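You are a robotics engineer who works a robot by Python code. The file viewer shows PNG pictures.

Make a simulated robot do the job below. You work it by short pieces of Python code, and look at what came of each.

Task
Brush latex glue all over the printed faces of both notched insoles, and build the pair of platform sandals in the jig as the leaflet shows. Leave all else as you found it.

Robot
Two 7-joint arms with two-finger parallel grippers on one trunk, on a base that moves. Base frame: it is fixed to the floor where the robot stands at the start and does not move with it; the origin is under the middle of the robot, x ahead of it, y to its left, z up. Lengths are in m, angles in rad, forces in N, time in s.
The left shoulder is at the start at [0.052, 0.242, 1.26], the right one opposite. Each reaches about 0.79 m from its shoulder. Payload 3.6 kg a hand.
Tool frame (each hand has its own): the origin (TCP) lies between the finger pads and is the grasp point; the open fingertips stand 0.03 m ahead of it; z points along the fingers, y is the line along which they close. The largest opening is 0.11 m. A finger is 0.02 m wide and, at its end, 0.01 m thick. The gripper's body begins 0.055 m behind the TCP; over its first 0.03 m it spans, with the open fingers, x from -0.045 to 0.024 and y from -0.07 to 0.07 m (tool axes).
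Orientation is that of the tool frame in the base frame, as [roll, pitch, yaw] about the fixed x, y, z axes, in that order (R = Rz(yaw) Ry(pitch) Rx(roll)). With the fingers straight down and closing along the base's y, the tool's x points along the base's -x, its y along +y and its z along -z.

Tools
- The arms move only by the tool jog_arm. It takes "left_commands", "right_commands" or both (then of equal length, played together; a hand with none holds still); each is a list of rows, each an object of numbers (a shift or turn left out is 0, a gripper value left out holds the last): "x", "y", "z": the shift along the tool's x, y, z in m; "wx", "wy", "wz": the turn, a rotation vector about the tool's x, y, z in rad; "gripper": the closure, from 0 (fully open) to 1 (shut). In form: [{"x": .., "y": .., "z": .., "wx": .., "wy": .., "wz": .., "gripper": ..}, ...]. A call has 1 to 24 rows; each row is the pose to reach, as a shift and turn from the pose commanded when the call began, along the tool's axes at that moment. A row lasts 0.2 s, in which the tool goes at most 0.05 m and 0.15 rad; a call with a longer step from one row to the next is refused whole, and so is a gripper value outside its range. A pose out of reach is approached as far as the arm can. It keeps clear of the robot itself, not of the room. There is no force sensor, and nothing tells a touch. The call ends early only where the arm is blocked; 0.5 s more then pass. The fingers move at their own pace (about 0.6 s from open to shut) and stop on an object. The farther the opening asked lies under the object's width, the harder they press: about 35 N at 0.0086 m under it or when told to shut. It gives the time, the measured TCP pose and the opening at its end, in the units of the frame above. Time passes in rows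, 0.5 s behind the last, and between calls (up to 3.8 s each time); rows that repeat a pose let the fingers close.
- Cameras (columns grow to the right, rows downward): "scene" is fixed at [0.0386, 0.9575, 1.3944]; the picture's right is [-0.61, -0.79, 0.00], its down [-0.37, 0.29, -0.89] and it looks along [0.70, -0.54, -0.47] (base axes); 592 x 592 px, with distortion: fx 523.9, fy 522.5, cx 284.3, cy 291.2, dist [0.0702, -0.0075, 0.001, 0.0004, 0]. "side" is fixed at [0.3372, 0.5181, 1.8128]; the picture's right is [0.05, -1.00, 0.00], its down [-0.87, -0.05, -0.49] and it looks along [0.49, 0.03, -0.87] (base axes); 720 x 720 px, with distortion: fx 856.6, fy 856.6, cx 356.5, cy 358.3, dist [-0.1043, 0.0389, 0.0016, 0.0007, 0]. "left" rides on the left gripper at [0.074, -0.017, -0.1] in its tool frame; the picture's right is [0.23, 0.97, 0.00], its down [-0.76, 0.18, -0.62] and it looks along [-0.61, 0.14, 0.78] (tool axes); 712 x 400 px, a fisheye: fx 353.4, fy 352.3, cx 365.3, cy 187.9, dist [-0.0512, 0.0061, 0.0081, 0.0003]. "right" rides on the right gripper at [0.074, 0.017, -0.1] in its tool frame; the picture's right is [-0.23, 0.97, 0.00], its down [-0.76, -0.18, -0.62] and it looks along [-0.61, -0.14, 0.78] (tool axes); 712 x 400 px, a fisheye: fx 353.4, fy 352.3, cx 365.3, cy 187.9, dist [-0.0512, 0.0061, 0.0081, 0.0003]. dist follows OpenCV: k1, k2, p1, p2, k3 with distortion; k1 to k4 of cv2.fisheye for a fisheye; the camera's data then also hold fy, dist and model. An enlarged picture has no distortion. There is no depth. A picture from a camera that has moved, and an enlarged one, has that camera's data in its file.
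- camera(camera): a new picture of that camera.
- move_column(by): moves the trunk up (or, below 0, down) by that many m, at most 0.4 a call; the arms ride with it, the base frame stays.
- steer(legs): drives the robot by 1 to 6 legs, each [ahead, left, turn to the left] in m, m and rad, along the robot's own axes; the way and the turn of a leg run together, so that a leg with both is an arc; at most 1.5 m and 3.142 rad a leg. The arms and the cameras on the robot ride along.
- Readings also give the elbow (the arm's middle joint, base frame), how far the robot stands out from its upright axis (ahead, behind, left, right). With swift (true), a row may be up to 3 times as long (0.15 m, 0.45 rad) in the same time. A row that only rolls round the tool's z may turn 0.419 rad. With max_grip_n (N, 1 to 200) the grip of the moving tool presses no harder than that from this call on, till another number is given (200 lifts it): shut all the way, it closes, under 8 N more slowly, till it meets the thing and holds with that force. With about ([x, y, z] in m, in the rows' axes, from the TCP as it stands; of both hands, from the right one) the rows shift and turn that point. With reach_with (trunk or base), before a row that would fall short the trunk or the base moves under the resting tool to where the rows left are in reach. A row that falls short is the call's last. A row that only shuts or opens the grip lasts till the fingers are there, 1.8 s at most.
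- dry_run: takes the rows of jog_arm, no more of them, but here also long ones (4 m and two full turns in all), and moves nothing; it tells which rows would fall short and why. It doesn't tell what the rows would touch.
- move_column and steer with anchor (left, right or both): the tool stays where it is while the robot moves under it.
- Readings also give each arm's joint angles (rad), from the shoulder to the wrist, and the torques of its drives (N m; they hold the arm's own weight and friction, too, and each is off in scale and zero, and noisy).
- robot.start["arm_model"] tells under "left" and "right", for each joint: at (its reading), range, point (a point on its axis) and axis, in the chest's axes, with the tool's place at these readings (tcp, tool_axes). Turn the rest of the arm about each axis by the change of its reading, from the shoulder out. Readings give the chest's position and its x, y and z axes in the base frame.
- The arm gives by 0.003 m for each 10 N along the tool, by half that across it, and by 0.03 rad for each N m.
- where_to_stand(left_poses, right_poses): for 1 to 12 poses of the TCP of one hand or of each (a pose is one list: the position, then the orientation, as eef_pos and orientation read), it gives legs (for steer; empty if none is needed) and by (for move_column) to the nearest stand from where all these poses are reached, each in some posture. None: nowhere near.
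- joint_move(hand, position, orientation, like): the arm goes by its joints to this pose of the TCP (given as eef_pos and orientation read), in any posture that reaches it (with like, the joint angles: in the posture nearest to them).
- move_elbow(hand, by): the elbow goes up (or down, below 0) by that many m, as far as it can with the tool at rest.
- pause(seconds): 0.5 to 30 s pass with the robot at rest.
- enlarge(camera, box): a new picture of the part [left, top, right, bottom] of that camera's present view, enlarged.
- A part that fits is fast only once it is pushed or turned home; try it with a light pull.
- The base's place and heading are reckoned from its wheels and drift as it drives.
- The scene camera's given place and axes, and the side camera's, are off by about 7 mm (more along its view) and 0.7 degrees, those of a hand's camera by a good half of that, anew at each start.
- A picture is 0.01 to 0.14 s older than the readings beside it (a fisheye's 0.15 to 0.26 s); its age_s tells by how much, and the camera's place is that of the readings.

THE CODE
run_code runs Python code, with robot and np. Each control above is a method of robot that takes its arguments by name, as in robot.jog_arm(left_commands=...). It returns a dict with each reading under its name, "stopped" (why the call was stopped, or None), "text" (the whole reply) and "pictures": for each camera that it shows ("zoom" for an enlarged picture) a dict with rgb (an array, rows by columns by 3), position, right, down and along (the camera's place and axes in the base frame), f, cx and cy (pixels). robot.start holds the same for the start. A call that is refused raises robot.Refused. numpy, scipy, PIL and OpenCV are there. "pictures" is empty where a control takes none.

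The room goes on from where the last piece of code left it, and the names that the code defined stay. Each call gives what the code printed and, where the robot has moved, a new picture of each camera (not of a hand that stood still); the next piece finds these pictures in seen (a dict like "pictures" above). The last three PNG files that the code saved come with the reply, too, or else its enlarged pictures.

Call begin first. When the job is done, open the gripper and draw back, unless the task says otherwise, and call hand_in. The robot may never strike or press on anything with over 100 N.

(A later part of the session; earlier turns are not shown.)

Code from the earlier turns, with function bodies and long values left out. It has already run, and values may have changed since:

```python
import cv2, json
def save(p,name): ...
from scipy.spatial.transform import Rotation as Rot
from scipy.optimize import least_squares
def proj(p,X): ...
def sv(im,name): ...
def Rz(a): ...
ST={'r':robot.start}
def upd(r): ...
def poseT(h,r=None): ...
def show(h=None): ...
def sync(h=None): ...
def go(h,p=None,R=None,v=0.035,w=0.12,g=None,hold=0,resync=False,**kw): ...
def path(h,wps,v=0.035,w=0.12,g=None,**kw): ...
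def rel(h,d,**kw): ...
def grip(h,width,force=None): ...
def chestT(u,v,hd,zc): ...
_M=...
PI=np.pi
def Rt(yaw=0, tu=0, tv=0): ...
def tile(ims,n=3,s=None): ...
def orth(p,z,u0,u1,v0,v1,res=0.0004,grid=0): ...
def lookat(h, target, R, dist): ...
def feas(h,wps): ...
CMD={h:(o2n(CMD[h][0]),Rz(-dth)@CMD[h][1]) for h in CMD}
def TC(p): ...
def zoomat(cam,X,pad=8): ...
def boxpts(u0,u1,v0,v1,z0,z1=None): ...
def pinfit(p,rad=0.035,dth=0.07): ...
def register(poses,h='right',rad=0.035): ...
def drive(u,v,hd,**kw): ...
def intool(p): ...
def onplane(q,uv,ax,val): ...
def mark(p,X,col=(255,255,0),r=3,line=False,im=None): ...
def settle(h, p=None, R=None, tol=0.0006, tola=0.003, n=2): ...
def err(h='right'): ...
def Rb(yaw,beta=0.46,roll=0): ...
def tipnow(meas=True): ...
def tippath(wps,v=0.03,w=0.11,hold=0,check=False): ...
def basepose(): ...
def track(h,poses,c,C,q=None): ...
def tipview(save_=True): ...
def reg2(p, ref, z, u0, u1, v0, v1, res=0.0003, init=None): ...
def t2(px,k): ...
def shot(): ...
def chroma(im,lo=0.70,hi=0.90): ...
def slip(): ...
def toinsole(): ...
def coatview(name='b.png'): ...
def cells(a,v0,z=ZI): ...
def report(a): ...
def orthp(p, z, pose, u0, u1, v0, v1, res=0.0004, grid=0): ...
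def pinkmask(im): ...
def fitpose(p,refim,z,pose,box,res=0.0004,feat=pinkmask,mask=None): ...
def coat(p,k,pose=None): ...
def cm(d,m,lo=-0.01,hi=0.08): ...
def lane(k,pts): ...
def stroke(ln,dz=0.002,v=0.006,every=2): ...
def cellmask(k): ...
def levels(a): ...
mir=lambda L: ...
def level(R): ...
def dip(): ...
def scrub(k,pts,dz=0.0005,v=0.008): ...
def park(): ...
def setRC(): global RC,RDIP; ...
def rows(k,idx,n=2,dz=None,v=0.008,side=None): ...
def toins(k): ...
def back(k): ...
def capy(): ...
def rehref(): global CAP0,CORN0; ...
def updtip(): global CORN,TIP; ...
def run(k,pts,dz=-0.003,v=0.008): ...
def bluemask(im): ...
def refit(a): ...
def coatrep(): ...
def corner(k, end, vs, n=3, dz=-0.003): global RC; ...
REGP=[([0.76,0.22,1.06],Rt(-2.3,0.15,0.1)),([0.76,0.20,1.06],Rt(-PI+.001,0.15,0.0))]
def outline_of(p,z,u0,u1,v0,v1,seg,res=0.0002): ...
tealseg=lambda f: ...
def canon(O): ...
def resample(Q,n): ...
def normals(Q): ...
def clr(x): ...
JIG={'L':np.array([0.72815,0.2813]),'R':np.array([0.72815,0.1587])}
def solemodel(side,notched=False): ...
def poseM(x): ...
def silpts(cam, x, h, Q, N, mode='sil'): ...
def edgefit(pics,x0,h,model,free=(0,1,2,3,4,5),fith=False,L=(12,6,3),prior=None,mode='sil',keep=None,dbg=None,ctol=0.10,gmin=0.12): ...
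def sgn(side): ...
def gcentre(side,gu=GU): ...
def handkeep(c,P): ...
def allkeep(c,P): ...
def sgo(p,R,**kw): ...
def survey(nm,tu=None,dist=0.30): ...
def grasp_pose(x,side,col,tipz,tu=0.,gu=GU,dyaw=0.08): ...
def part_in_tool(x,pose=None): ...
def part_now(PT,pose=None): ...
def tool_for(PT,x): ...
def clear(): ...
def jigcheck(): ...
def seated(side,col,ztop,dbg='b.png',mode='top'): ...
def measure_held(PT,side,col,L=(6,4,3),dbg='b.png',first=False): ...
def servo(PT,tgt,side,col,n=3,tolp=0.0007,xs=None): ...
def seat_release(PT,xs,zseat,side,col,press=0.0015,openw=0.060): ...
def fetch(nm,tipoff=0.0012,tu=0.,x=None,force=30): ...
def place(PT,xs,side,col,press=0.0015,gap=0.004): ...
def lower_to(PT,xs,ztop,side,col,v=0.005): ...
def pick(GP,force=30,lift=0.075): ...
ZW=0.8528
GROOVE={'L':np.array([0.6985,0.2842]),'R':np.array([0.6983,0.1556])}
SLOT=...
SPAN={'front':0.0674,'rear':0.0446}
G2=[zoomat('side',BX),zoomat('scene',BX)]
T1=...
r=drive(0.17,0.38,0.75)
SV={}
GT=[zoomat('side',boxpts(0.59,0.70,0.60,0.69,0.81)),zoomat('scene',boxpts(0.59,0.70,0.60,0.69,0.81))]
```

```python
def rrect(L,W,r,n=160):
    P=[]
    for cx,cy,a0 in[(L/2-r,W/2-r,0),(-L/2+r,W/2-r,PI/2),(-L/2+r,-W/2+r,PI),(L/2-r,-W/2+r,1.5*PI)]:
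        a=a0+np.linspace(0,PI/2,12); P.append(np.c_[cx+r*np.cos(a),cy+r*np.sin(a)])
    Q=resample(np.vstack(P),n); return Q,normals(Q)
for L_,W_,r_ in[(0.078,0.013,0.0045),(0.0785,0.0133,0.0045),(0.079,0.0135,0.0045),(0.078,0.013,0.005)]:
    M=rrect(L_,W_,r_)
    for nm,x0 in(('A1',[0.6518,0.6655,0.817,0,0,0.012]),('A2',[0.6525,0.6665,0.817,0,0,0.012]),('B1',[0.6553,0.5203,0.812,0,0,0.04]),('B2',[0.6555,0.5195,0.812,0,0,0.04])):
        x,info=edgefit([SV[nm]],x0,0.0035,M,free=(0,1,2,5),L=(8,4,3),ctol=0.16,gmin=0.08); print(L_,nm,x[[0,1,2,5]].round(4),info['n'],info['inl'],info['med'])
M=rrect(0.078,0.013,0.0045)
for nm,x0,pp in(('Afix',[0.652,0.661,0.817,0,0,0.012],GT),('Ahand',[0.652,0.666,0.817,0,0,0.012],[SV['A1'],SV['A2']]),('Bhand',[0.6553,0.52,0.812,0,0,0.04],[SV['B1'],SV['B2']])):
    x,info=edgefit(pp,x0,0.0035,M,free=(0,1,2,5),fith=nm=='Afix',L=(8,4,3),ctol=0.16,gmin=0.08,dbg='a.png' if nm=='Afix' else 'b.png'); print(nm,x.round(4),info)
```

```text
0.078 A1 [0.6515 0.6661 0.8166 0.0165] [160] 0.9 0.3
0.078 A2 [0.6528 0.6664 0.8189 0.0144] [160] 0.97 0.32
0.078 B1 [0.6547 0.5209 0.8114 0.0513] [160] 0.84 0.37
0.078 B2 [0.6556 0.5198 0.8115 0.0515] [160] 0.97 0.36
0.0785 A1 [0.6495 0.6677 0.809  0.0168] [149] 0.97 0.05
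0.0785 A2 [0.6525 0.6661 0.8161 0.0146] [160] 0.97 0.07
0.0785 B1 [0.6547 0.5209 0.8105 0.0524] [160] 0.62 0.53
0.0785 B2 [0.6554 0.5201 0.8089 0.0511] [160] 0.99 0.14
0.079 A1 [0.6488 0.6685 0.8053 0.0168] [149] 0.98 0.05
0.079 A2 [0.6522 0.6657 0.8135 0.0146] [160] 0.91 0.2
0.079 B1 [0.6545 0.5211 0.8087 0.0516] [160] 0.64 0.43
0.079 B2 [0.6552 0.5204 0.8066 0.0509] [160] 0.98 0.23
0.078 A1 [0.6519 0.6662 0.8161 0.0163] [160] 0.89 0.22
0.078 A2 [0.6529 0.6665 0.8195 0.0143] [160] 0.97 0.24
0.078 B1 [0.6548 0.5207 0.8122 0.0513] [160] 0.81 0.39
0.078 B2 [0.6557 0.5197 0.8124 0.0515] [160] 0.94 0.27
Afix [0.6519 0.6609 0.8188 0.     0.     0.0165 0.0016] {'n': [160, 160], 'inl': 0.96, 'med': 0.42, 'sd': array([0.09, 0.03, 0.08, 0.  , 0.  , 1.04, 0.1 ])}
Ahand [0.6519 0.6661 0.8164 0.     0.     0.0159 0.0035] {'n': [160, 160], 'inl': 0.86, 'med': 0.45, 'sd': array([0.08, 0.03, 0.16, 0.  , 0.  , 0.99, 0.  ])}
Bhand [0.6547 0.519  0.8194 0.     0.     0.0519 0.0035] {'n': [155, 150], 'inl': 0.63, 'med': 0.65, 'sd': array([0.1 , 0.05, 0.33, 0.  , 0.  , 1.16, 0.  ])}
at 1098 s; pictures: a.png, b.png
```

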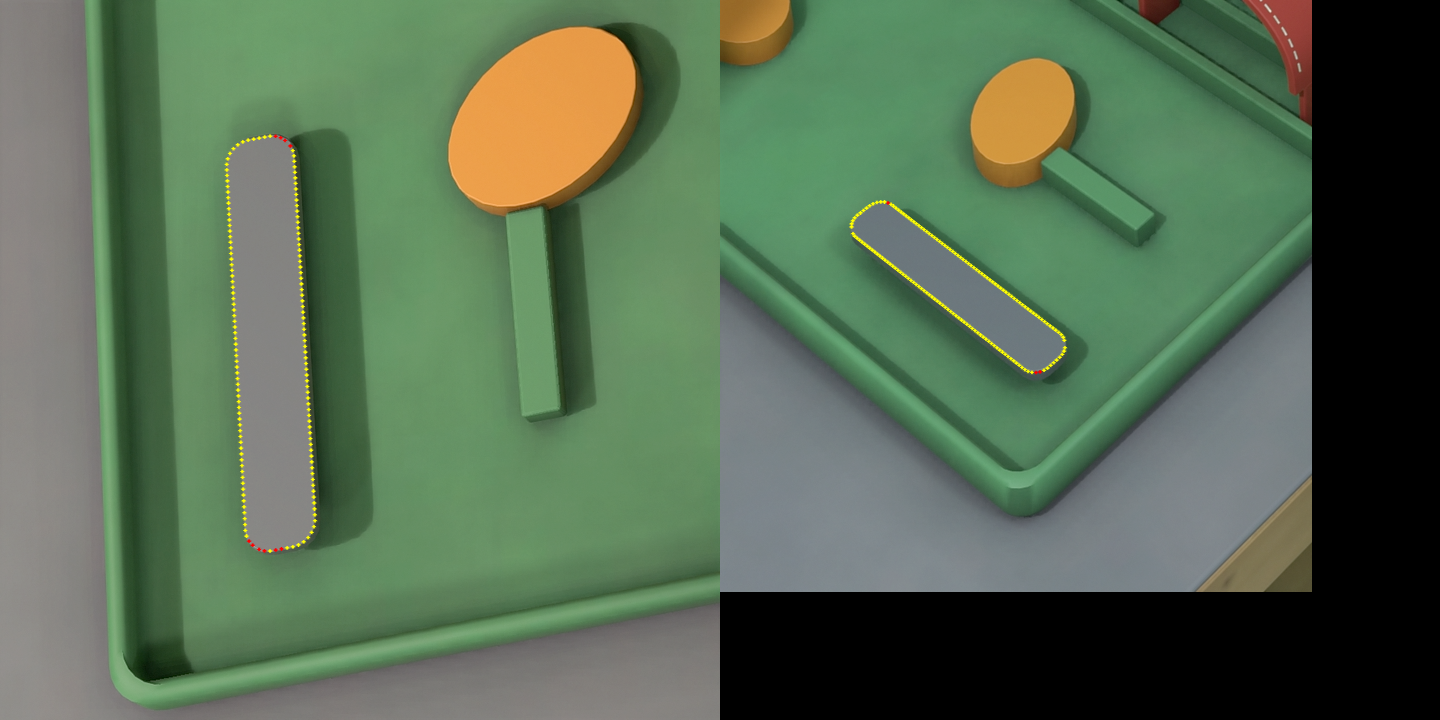

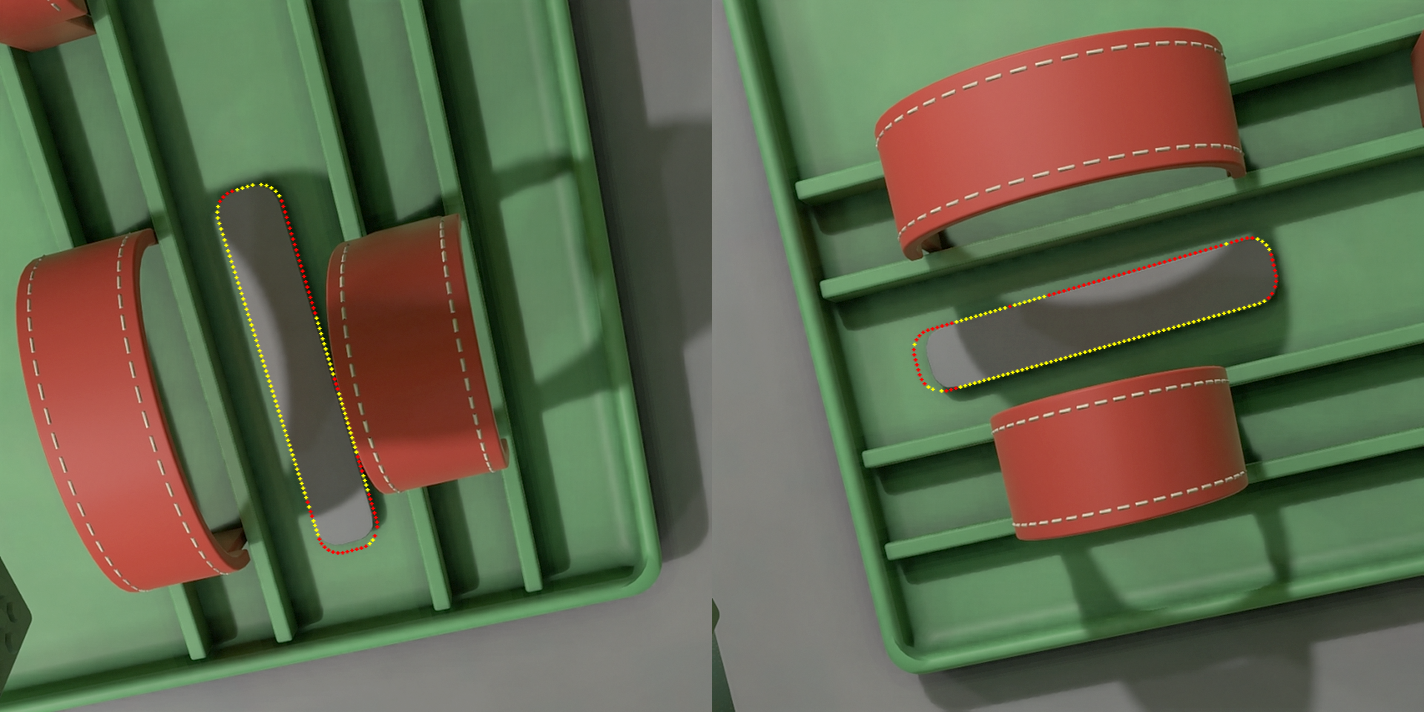

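```python
SH=rrect(0.0783,0.0133,0.0045); HS=0.0038
def toolbox(lo,hi):
    t,R=poseT('right'); P=np.array([[a,b,c] for a in(lo[0],hi[0]) for b in(lo[1],hi[1]) for c in(lo[2],hi[2])]); return P@R.T+t
def shank_look(x0,free=(0,1,5),dbg='a.png',L=(12,6,3)):
    upd(robot.pause(seconds=0.5))
    p=zoomat('right',boxpts(x0[0]-0.055,x0[0]+0.055,x0[1]-0.03,x0[1]+0.03,x0[2])); ST['sp']=p
    x,info=edgefit([p],x0,HS,SH,free=free,L=L,ctol=0.16,gmin=0.08,keep=handkeep,dbg=dbg)
    t,R=poseT('right'); print('shank',x[[0,1,2,5]].round(4),'in tool',((x[:3]-t)@R*1000).round(1),info['n'],info['inl'],info['med']); return x[:6]
xa=np.array([0.6522,0.6662,0.8175,0,0,0.0155])
RA=Rz(xa[5])@Rt(-PI/2)
grip('right',0.088); sync('right')
path('right',[([0.652,0.6,0.95],Rt(-PI/2,0,0.2)),([xa[0],xa[1],0.92],RA),([xa[0],xa[1],xa[2]+0.03+0.012],RA,0.015)])
xa2=shank_look(xa,free=(0,1,2,5)); print(err())
xa3=shank_look(xa)
a=zoomat('scene',toolbox([-0.03,-0.06,0],[0.03,0.06,0.05])); save(a,'b.png')
```

```text
shank [0.6544 0.6574 0.801  0.016 ] in tool [-11.7  -0.9  57.1] [149] 0.96 0.03
[ 2.9  2.9 -1.4  1.  -0.6  3.6]
shank [0.6523 0.6669 0.8175 0.0157] in tool [-2.1 -3.  40.7] [160] 0.89 0.14
at 1103 s; pictures: scene, right, side, a.png, b.png
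```

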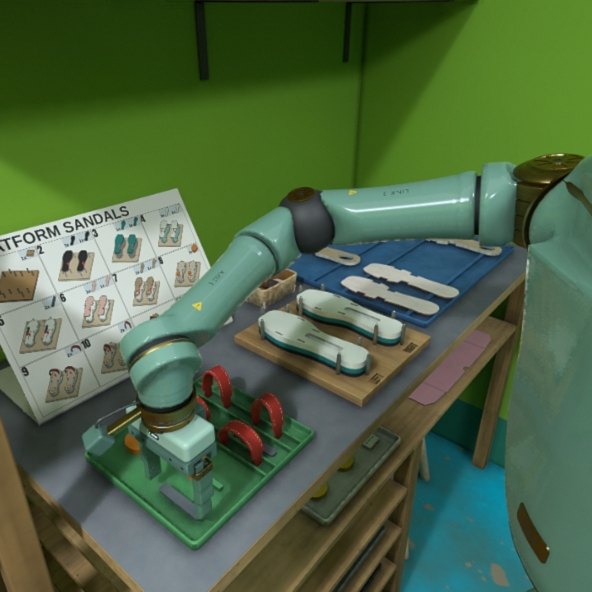

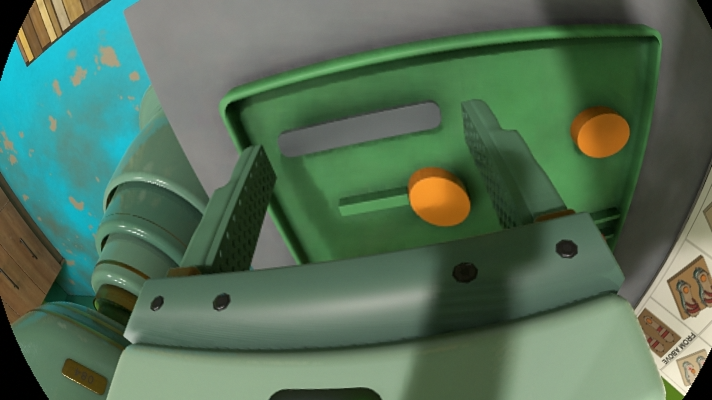

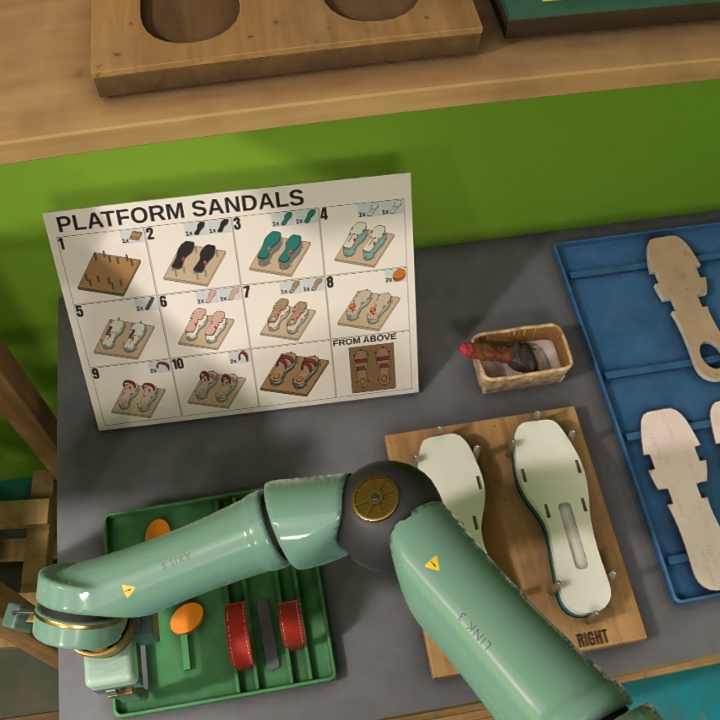

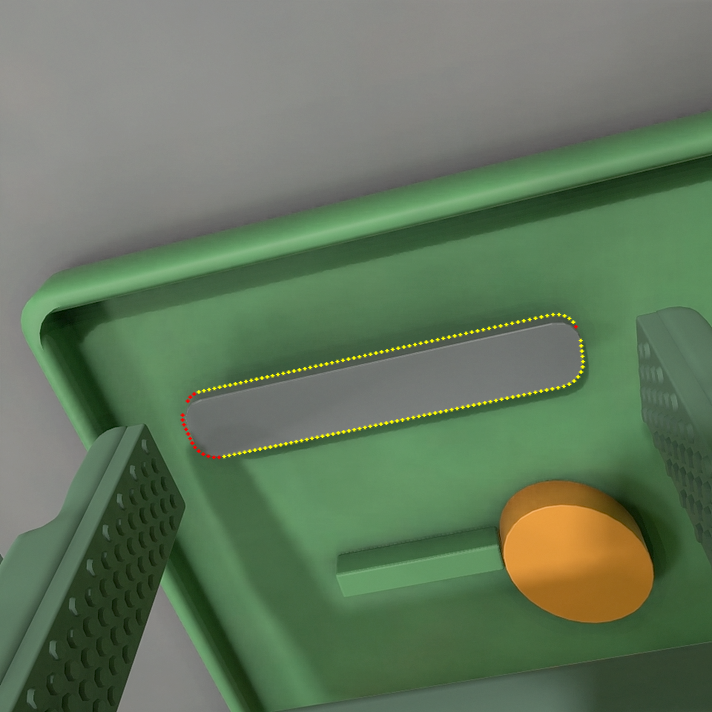

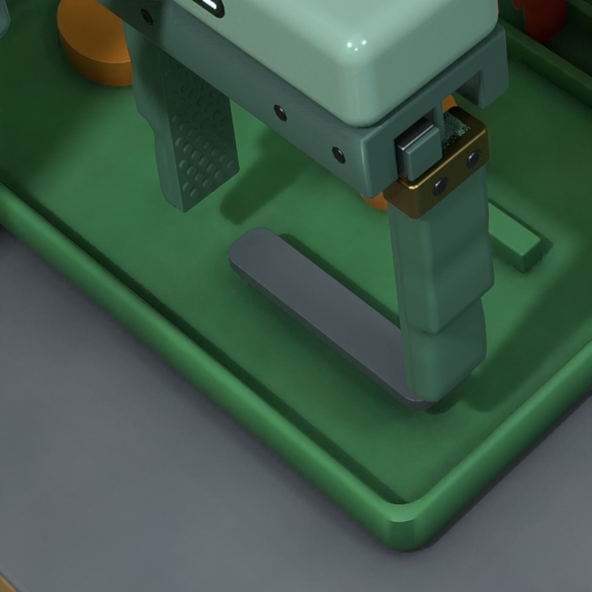

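```python
def mgo(p,R=None,v=0.005,hold=1,kr=0.7):
    pm,Rm=poseT('right'); pc,Rc=CMD['right']
    dR=np.eye(3) if R is None else Rot.from_rotvec(Rot.from_matrix(R@Rm.T).as_rotvec()*kr).as_matrix()
    go('right',pc+(np.array(p)-pm),dR@Rc,v=v,hold=hold); upd(robot.pause(seconds=0.5))
    pm,Rm=poseT('right'); e=np.r_[pm-p,[0,0,0] if R is None else Rot.from_matrix(Rm@R.T).as_rotvec()]; print('mgo err',(e*1000).round(1)); return e
xa=xa3.copy()
mgo([xa[0],xa[1],xa[2]+0.034],RA)
xa=shank_look(xa)
mgo([xa[0],xa[1],xa[2]+0.03-0.0035],RA,v=0.003)
xa=shank_look(xa,L=(6,3))
a=zoomat('scene',toolbox([-0.02,-0.05,0.01],[0.02,0.05,0.035])); save(a,'b.png')
```

```text
mgo err [-0.5 -0.7  0.7  1.  -0.6  3.6]
shank [0.6517 0.6675 0.8175 0.0143] in tool [ 1.2 -0.2 34.7] [160] 0.99 0.35
mgo err [ 0.5  0.7 -0.4  1.  -2.6 -7.4]
shank [0.652  0.6672 0.8175 0.0141] in tool [-1.1 -0.4 26.2] [160] 0.9 0.09
at 1106 s; pictures: scene, right, side, a.png, b.png
```

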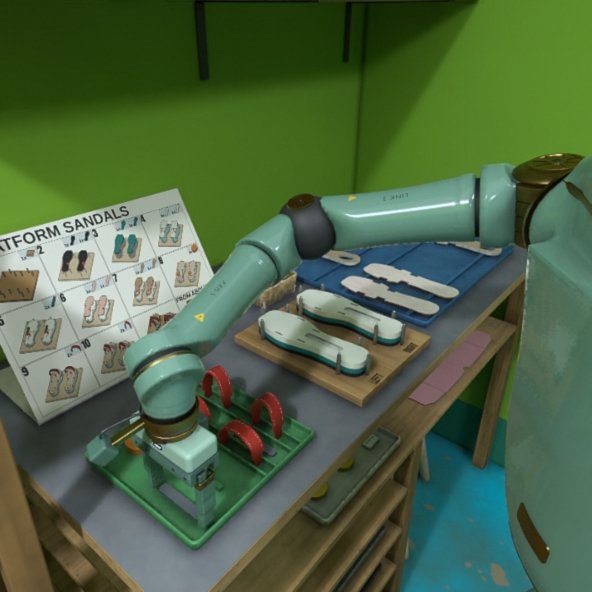

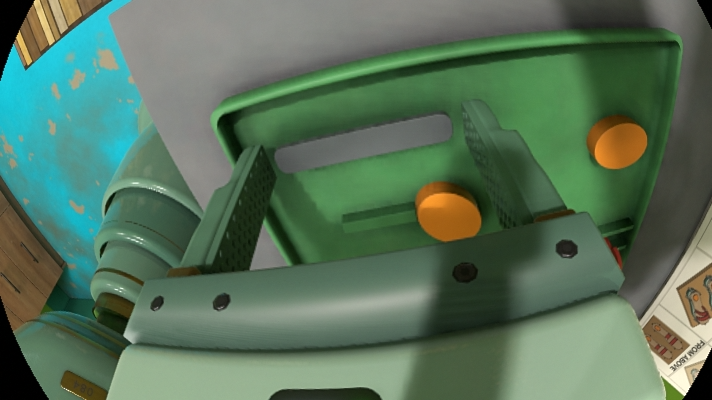

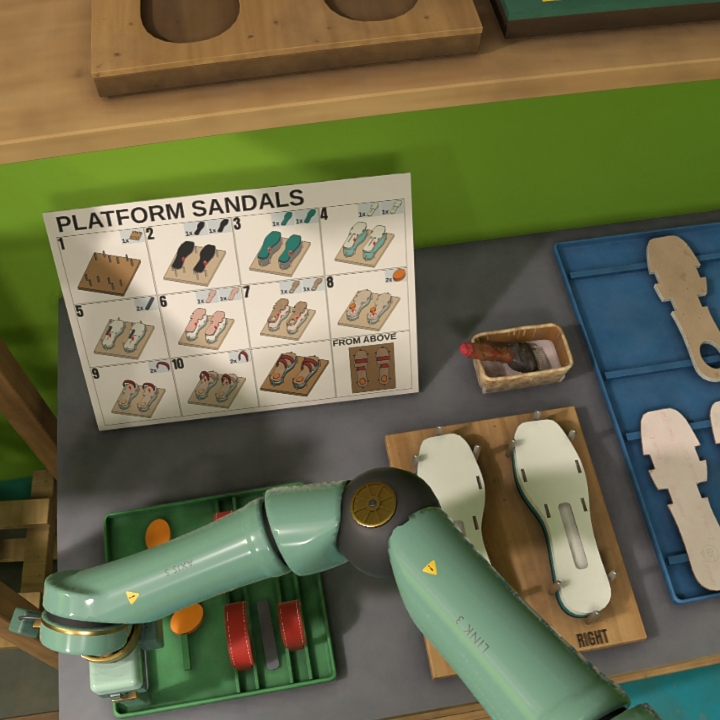

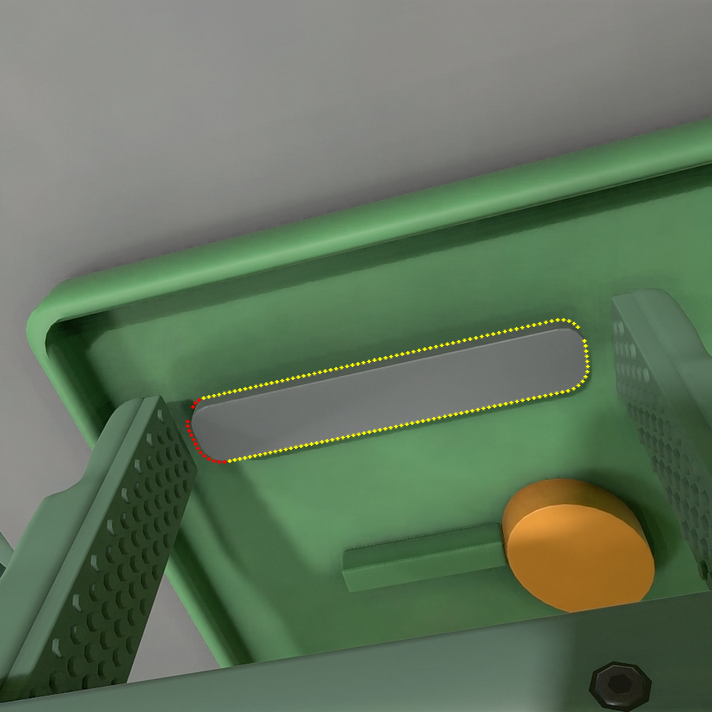

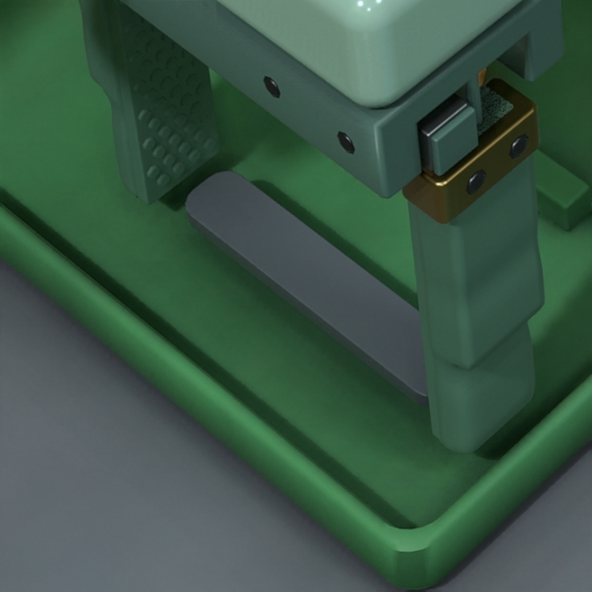

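```python
grip('right',0.0,force=14); upd(robot.pause(seconds=0.5)); print('w',ST['r']['right_gripper_width'])
xa=shank_look(xa,L=(6,3)); PTs=part_in_tool(xa)
a=zoomat('scene',toolbox([-0.02,-0.05,0.01],[0.02,0.05,0.035]))
rel('right',[0,0,0.012],v=0.004,hold=1); upd(robot.pause(seconds=0.5)); print('w',ST['r']['right_gripper_width'])
b=zoomat('scene',toolbox([-0.02,-0.05,0.01],[0.02,0.05,0.035])); sv(tile([a['rgb'],b['rgb']],2),'b.png')
xa=shank_look(part_now(PTs),L=(6,3))
```

```text
w 0.0793
shank [0.6533 0.6663 0.8175 0.0096] in tool [-0.7  0.2 24.7] [155] 0.95 0.31
w 0.0793
shank [0.6532 0.6666 0.8294 0.0091] in tool [-0.4  0.5 24.6] [153] 0.95 0.15
at 1110 s; pictures: scene, right, side, b.png, a.png
```

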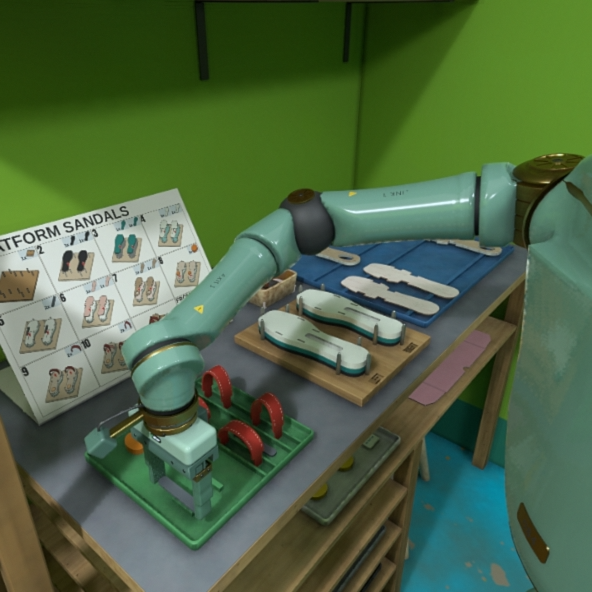

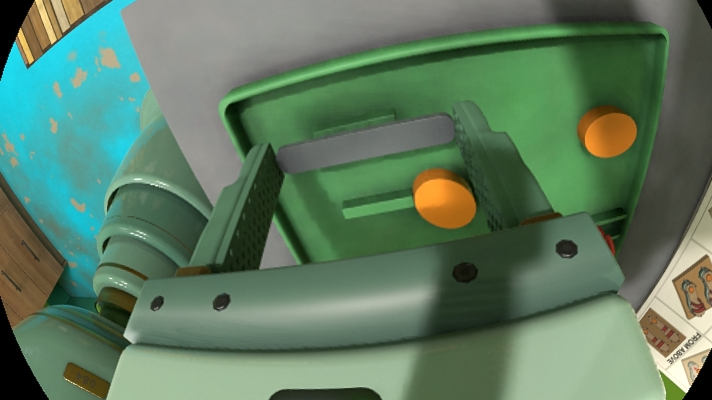

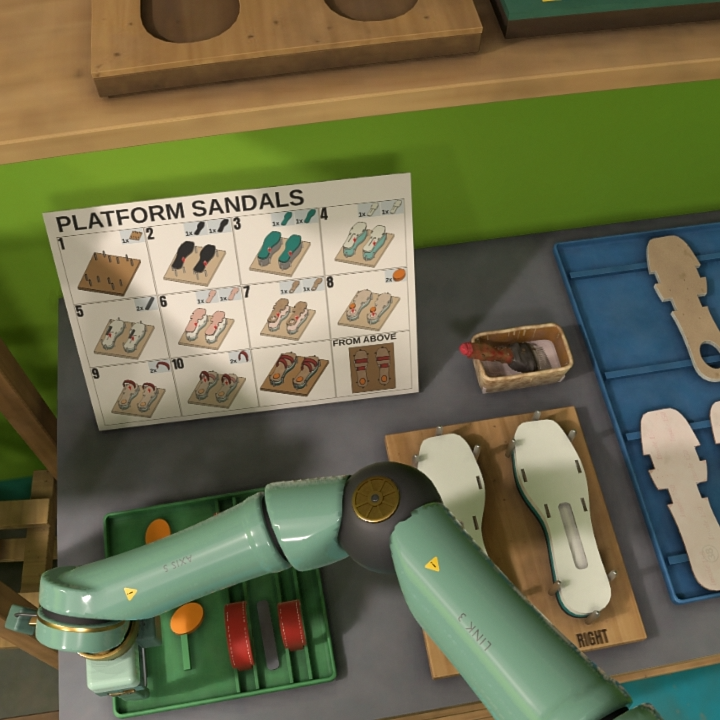

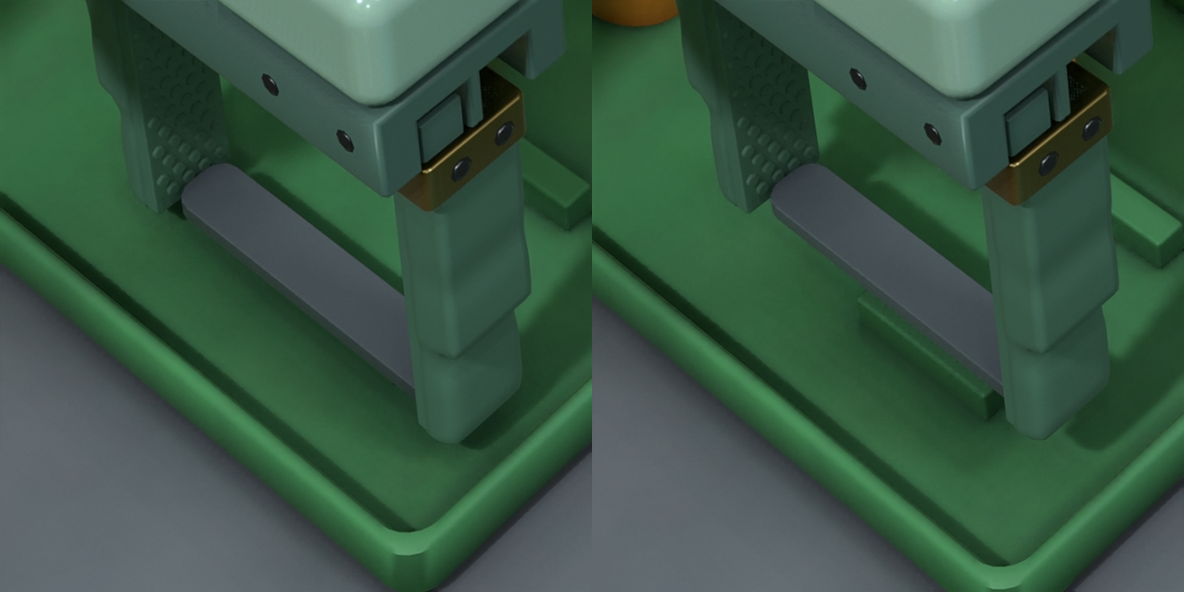

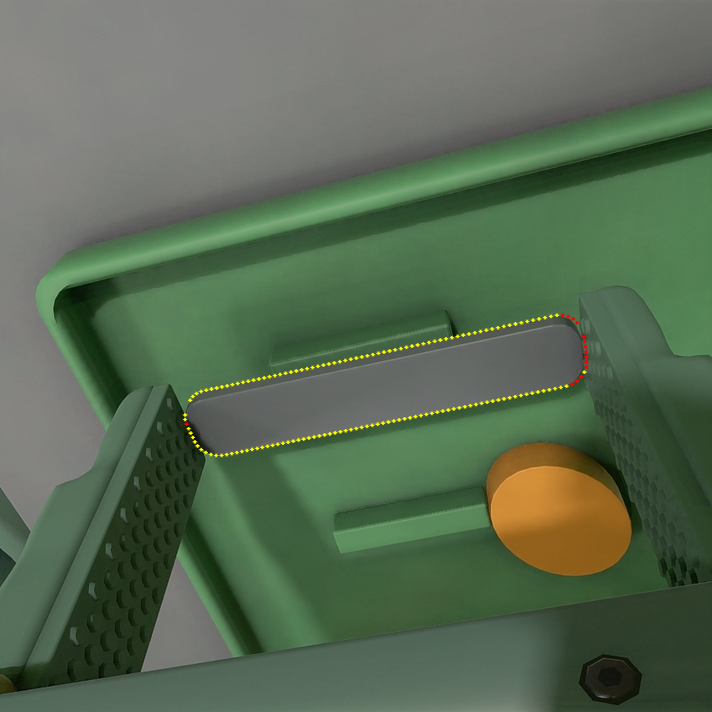

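```python
PTs=part_in_tool(xa)
tgt=np.r_[GROOVE['L'],ZW+HS+0.007,0,0,0.001]
p_,R_=tool_for(PTs,tgt); p0=CMD['right'][0]
wps=[([p0[0],p0[1],0.95],None,0.02),([p_[0],p_[1],0.95],R_),(p_+[0,0,0.008],R_,0.015)]
print(feas('right',[(w[0],R_) for w in wps])); path('right',wps); upd(robot.pause(seconds=0.5)); print(err())
mgo(p_,R_)
def shank_pics(side):
    g=GROOVE[side]; BX=boxpts(g[0]-0.05,g[0]+0.05,g[1]-0.025,g[1]+0.025,ZW,ZW+0.012)
    return [zoomat('scene',BX),zoomat('right',BX),zoomat('side',BX)]
P3=shank_pics('L'); x0=part_now(PTs)
x,info=edgefit(P3[:2],x0,HS,SH,free=(0,1,2,4,5),L=(10,6,3),ctol=0.16,gmin=0.08,keep=allkeep,dbg='a.png'); print(x0.round(4),x.round(4),info)
save(P3[2],'b.png')
```

```text
True
[ 4.1  1.7 -4.5 -1.  -5.  -0.9]
mgo err [-0.5  0.   0.6  5.   1.  -0.9]
[0.698  0.2843 0.8642 0.005  0.001  0.0001] [ 0.6965  0.2852  0.8652  0.005  -0.0187  0.01    0.0038] {'n': [124, 151], 'inl': 0.75, 'med': 0.16, 'sd': array([0.1 , 0.06, 0.09, 0.  , 5.04, 3.19, 0.  ])}
at 1116 s; pictures: scene, right, side, a.png, b.png
```

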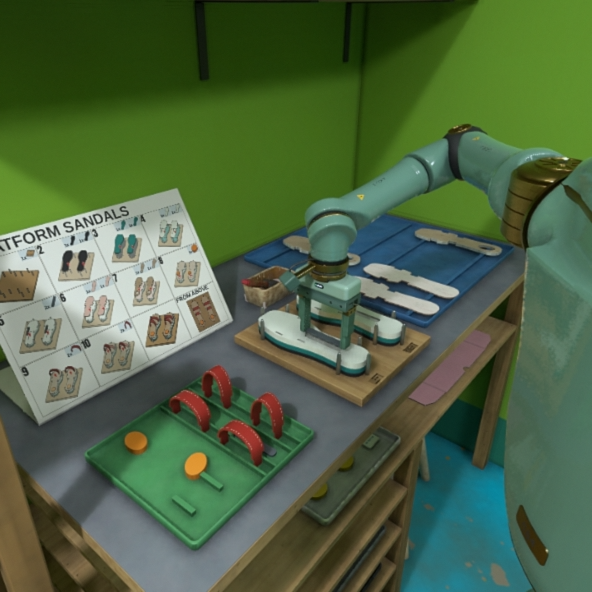

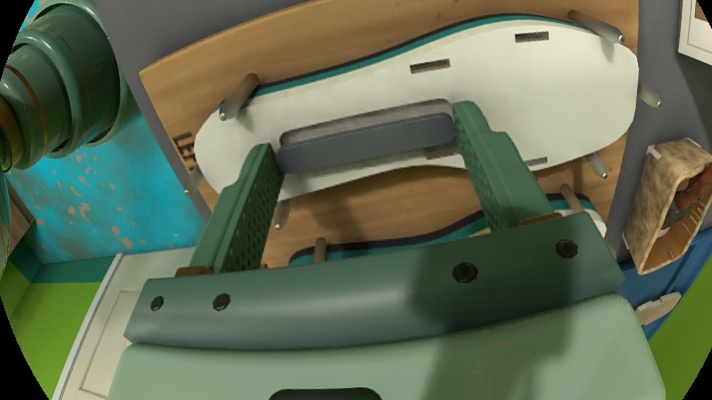

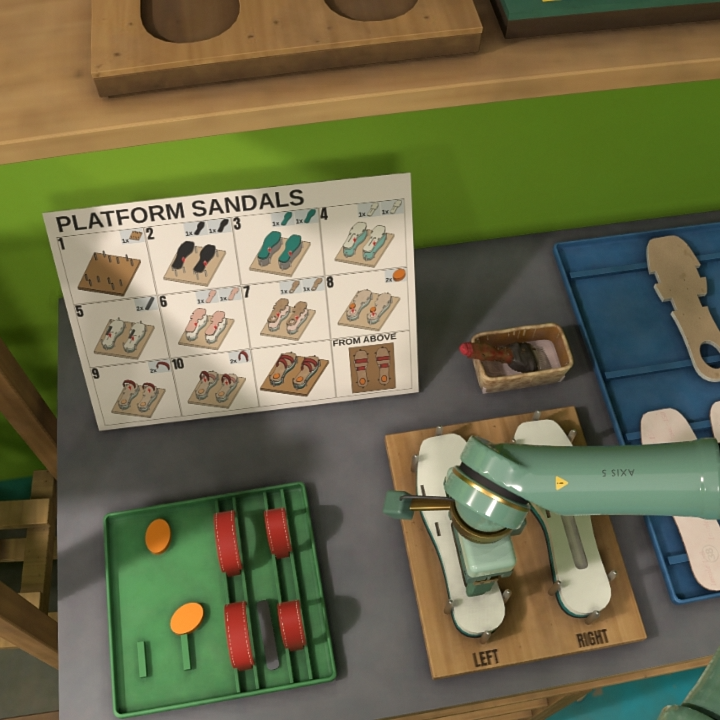

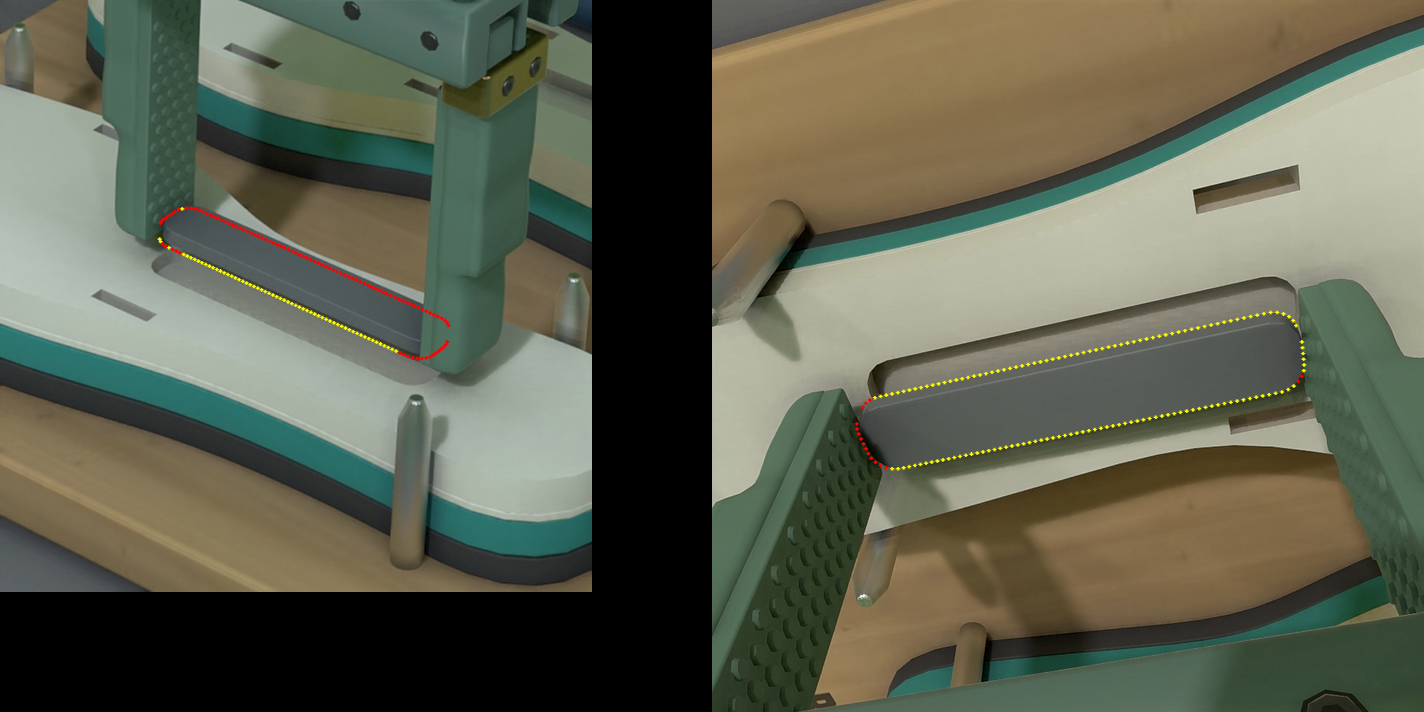

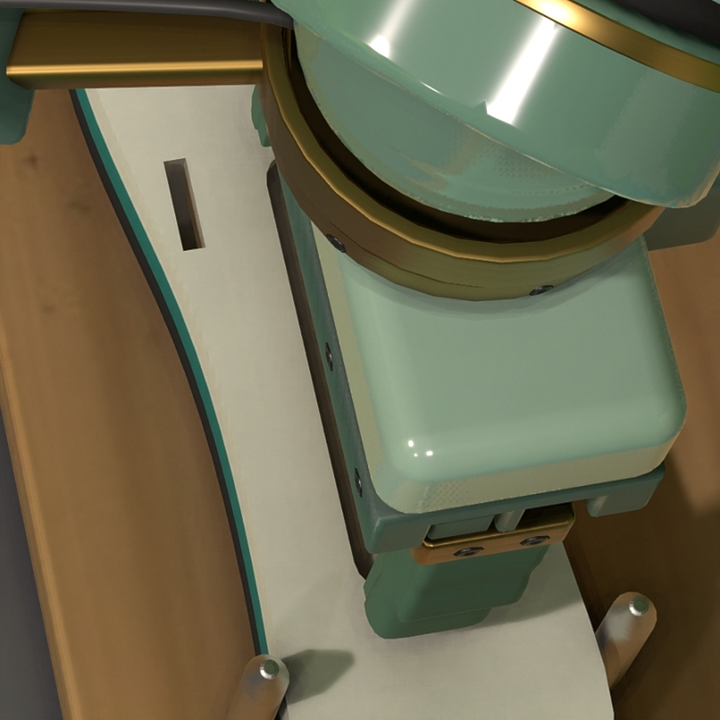

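```python
def rectm(cu,cv,L,W,n=28):
    Q=resample(np.array([[L/2,W/2],[-L/2,W/2],[-L/2,-W/2],[L/2,-W/2]]),n*2)[1::2]; 
    N=np.where((np.abs(np.abs(Q[:,0])-L/2)<1e-6)[:,None],np.c_[np.sign(Q[:,0]),0*Q[:,0]],np.c_[0*Q[:,0],np.sign(Q[:,1])])
    ok=np.where(N[:,0]!=0,np.abs(Q[:,1])<W/2-0.0006,np.abs(Q[:,0])<L/2-0.001)
    return (Q+[cu,cv])[ok],-N[ok]
def whitemodel(side,groove=True):
    c=JIG[side]; Qs=[];Ns=[]
    if groove:
        Q,N=rrect(0.0806,0.0154,0.0058,120); Qs.append(Q+GROOVE[side]-c); Ns.append(-N)
    for k in('front','rear'):
        for sg in(1,-1):
            s_=SLOT[side,k]-c; Q,N=rectm(s_[0],s_[1]+sg*SPAN[k]/2,0.0168,0.0041,40); Qs.append(Q); Ns.append(N)
    return np.vstack(Qs),np.vstack(Ns)
def occl_box(xp,lo,hi):
    def kp(c,P):
        t,R=poseM(xp); L=(P-t)@R; o=(c['position']-t)@R; d=L-o
        t1=(np.array(lo)-o)/d; t2=(np.array(hi)-o)/d; a=np.minimum(t1,t2).max(1); b=np.maximum(t1,t2).min(1)
        return allkeep(c,P)&~((a<b)&(a<1)&(b>0))
    return kp
def relto(xw,side,x):
    # pose x (as seen by the camera that saw the white layer at xw) -> true T frame
    tw,Rw=poseM(xw); t,R=poseM(x); t2=Rw.T@(t-tw)+np.r_[JIG[side],ZW]; e=Rot.from_matrix(Rw.T@R).as_euler('xyz'); return np.r_[t2,e]
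def shank_rel(side,PTs,M=None,free=(0,1,5),fith=False):
    g=GROOVE[side]; x0=part_now(PTs)
    pw=zoomat('right',boxpts(g[0]-0.045,g[0]+0.093,g[1]-0.03,g[1]+0.035,ZW)); ST['pw']=pw
    xw,iw=edgefit([pw],np.r_[JIG[side],ZW,0,0,0],0,whitemodel(side),mode='top',L=(8,5,3),ctol=0.2,gmin=0.15,keep=occl_box(x0,[-.041,-.0072,-.0045],[.041,.0072,.0006]),prior=[.003,.003,.003,.004,.004,.01,1],dbg='a.png')
    x,i2=edgefit([pw],x0,HS,M or SH,free=free,fith=fith,L=(6,3),ctol=0.3,gmin=0.08,keep=handkeep,dbg='b.png')
    xr=relto(xw[:6],side,x[:6]); e=xr-np.r_[g,ZW+HS,0,0,0]
    print('white',((xw[:6]-np.r_[JIG[side],ZW,0,0,0])*1000).round(1),iw['n'],iw['inl'],iw['med'],'| shank',((x[:6]-x0)*1000).round(1),round(x[6],4),i2['n'],i2['inl'],i2['med'],'\n  -> error',(e*1000).round(1)); return e
e=shank_rel('L',PTs)
for L_,W_ in((0.0783,0.0133),(0.079,0.0135),(0.0794,0.014)):
    x,i2=edgefit([ST['pw']],part_now(PTs),HS,rrect(L_,W_,0.005),free=(0,1,2,5),fith=True,L=(5,3),ctol=0.3,gmin=0.08,keep=handkeep); t,R=poseT('right'); print(L_,((x[:3]-t)@R*1000).round(1),x[6].round(4),i2)
```

```text
white [   0.7   -5.7  -10.7 -206.     1.4    0.9] [115] 0.83 0.27 | shank [-1.2  0.3  0.   0.   0.  -1.5] 0.0038 [153] 0.98 0.21 
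  -> error [ -2.4   1.5  19.7 211.    0.1  -2.3]
0.0783 [ 0.1 -0.7 24.3] 0.0039 {'n': [152], 'inl': 0.97, 'med': 0.05, 'sd': array([0.1 , 0.25, 0.39, 0.  , 0.  , 1.15, 0.13])}
0.079 [-0.6 -0.9 25.6] 0.0038 {'n': [150], 'inl': 0.97, 'med': 0.04, 'sd': array([0.11, 0.27, 0.43, 0.  , 0.  , 1.16, 0.14])}
0.0794 [-1.  -1.  26.6] 0.0031 {'n': [149], 'inl': 0.98, 'med': 0.04, 'sd': array([0.15, 0.49, 0.77, 0.  , 0.  , 1.17, 0.21])}
at 1116 s; pictures: a.png, b.png
```

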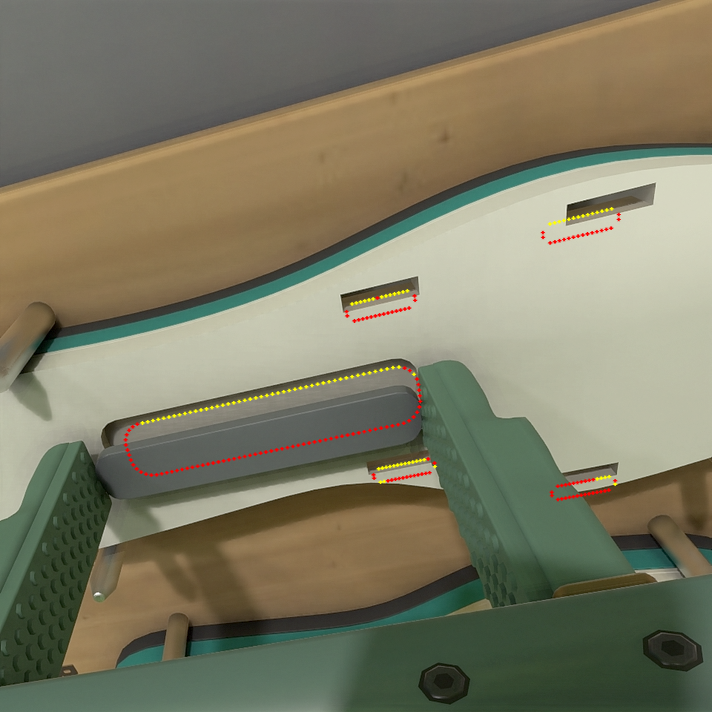

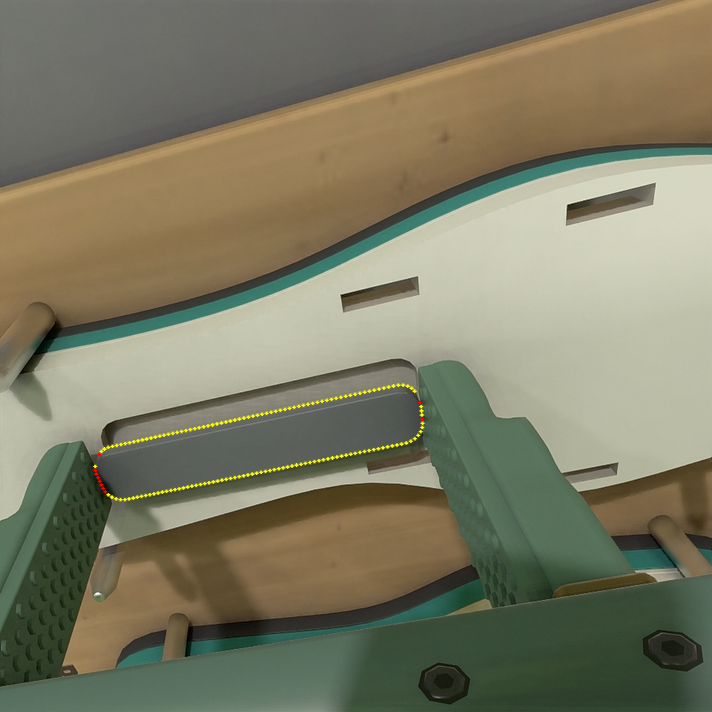

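```python
def holefit(p,x0,model,keep,free=(0,1,2,5),L=(16,8,4,3),dbg=None,rin=0.88,gmin=0.25):
    # face brighter than what lies beyond the edge
    Q,N=model; x=np.array(x0,float); c=TC(p); im=cv2.GaussianBlur(np.sqrt(p['rgb'].astype(np.float32)+2).mean(2),(0,0),0.8); fr=list(free)
    def pts(x,d=0):
        t,R=poseM(x); return np.c_[Q+N*d,0*Q[:,0]]@R.T+t
    for Lp in L:
        P=pts(x); uv=proj(c,P); t,R=poseM(x); tg=proj(c,P+np.c_[-N[:,1],N[:,0],0*N[:,0]]@R.T*1e-4)-uv; tg/=np.linalg.norm(tg,axis=1,keepdims=True)+1e-12
        n=np.c_[tg[:,1],-tg[:,0]]; n*=np.sign(((proj(c,pts(x,1e-4))-uv)*n).sum(1)+1e-12)[:,None]
        s=np.arange(-Lp-5,Lp+5.01,0.5); prof=0
        for o_ in(-1.5,0,1.5):
            xy=uv[:,None]+n[:,None]*s[None,:,None]+tg[:,None]*o_; prof=prof+cv2.remap(im,xy[:,:,0].astype(np.float32),xy[:,:,1].astype(np.float32),cv2.INTER_LINEAR)/3
        g=prof[:,:-2]-prof[:,2:]; sc=s[1:-1]; ins=(uv>Lp+6).all(1)&(uv[:,0]<im.shape[1]-Lp-6)&(uv[:,1]<im.shape[0]-Lp-6)&keep(c,P)
        mx=np.maximum.accumulate(prof,axis=1); ref=np.median(prof[ins].max(1)); inn=np.roll(prof,5,axis=1)
        okin=((inn>0.96*np.roll(mx,5,axis=1))&(inn>rin*ref))[:,1:-1]
        score=g*np.exp(-0.5*(sc/(Lp*1.2))**2)*(np.abs(sc)<=Lp)*okin
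        k=np.clip(score.argmax(1),1,g.shape[1]-2); ii=np.arange(len(k)); den=g[ii,k-1]-2*g[ii,k]+g[ii,k+1]
        off=sc[k]+0.5*np.clip(0.5*(g[ii,k-1]-g[ii,k+1])/np.where(den<-1e-6,den,-1),-1,1); ok=ins&(score[ii,k]>gmin); E=uv+n*off[:,None]
        def f(y):
            xx=x.copy(); xx[fr]=y; return ((proj(c,pts(xx))-E)*n).sum(1)[ok]
        o=least_squares(f,x[fr],loss='cauchy',f_scale=max(0.7,Lp/5),x_scale=1e-3); x[fr]=o.x
    info=dict(n=int(ok.sum()),inl=round(float((np.abs(o.fun)<1).mean()),2),med=round(float(np.median(np.abs(o.fun))),2))
    if dbg:
        im2=p['rgb'].copy(); uv=proj(c,pts(x)); rs=np.abs(((uv-E)*n).sum(1))
        for a,k_,rr in zip(uv,ok,rs):
            if np.abs(a).max()<2000: cv2.circle(im2,(int(a[0]*16),int(a[1]*16)),16,(0,0,255) if k_ and rr<1 else (255,0,0),-1,cv2.LINE_AA,4)
        sv(im2,dbg)
    return x,info
SH=rrect(0.0787,0.0134,0.005)
def shank_rel(side,PTs,pw=None):
    g=GROOVE[side]; x0=part_now(PTs)
    if pw is None: pw=zoomat('right',boxpts(g[0]-0.045,g[0]+0.093,g[1]-0.03,g[1]+0.035,ZW))
    ST['pw']=pw; w0=np.r_[JIG[side],ZW,0,0,0]
    xw,iw=holefit(pw,w0,whitemodel(side),occl_box(x0,[-.041,-.0072,-.0045],[.041,.0072,.0006]),dbg='a.png')
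    xr=relto(xw[:6],side,x0); e=xr-np.r_[g,ZW+HS,0,0,0]
    print('white',((xw[:6]-w0)*1000).round(1),iw,'\n  -> error',(e*1000).round(1)); return e
x,i2=edgefit([ST['pw']],part_now(PTs),HS,SH,free=(0,1,2,5),L=(5,3),ctol=0.3,gmin=0.08,keep=handkeep); t,R=poseT('right'); print(((x[:3]-t)@R*1000).round(1),i2)
PTs=part_in_tool(x[:6]); e=shank_rel('L',PTs,ST['pw'])
```

```text
[-0.1 -0.8 24.8] {'n': [152], 'inl': 0.97, 'med': 0.07, 'sd': array([0.09, 0.15, 0.27, 0.  , 0.  , 1.15, 0.  ])}
white [-0.8  1.9 -0.8  0.   0.  -1.9] {'n': 146, 'inl': 0.99, 'med': 0.15} 
  -> error [-1.  -1.6  8.3  5.   1.   0.6]
at 1116 s; pictures: a.png
```

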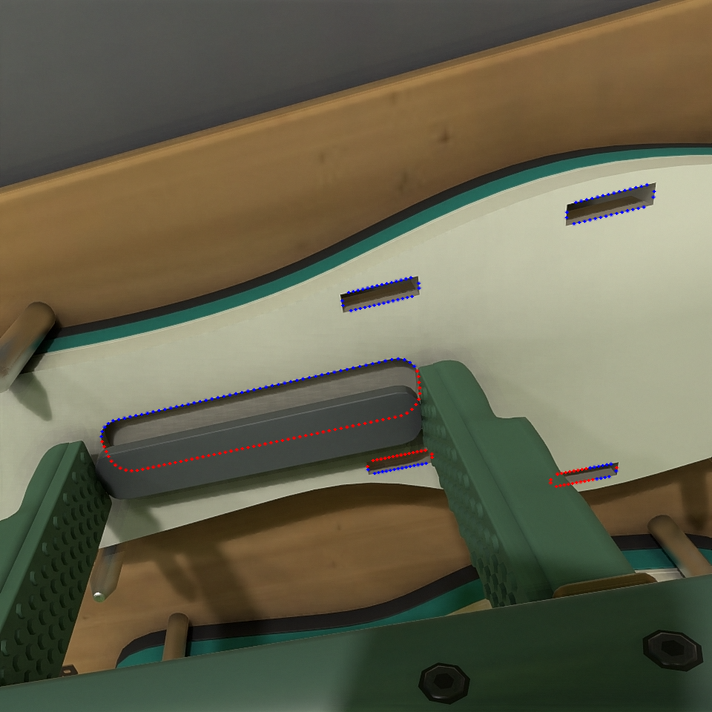

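```python
def corr(e,dz,PT,k=0.9,v=0.003,rot=True):
    # remove error e (u,v,z,roll,pitch,yaw) of the held part, leaving height dz
    pm,Rm=poseT('right'); pc,Rc=CMD['right']; xp=part_now(PT)[:3]
    rv=-np.array([e[3]*0.5,e[4]*0.7,e[5]*0.7])*(np.abs(e[3:6])>0.004) if rot else np.zeros(3); dR=Rot.from_rotvec(rv).as_matrix()
    d=np.array([-e[0]*k,-e[1]*k,dz-e[2]])+dR@(pm-xp)-(pm-xp)
    go('right',pc+d,dR@Rc,v=v,hold=1); upd(robot.pause(seconds=0.5))
corr(e,0.0032,PTs); e=shank_rel('L',PTs)
for i in range(3):
    if max(abs(e[0]),abs(e[1])+0.035*abs(e[5]))<0.00045: break
    corr(e,0.003,PTs); e=shank_rel('L',PTs)
P3=shank_pics('L'); sv(tile([p['rgb'] for p in P3[:2]],2),'b.png')
```

```text
white [-0.3  0.9 -1.4  0.   0.  -2.5] {'n': 151, 'inl': 0.93, 'med': 0.23} 
  -> error [-2.5  0.1  5.2  5.   1.   1.2]
white [-0.7  1.1 -1.5  0.   0.  -2.3] {'n': 150, 'inl': 0.98, 'med': 0.13} 
  -> error [ 1.5 -0.4  3.  -2.  -4.  -0.1]
white [ 0.3 -0.4 -2.1  0.   0.   0.4] {'n': 104, 'inl': 1.0, 'med': 0.08} 
  -> error [-1.8  2.9  4.1 -2.  -4.  -2.7]
white [ 0.4  0.6 -2.5  0.   0.  -1.9] {'n': 156, 'inl': 0.99, 'med': 0.15} 
  -> error [-0.8  0.1  3.5 -1.   9.2  3.5]
at 1121 s; pictures: scene, right, side, a.png, b.png
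```

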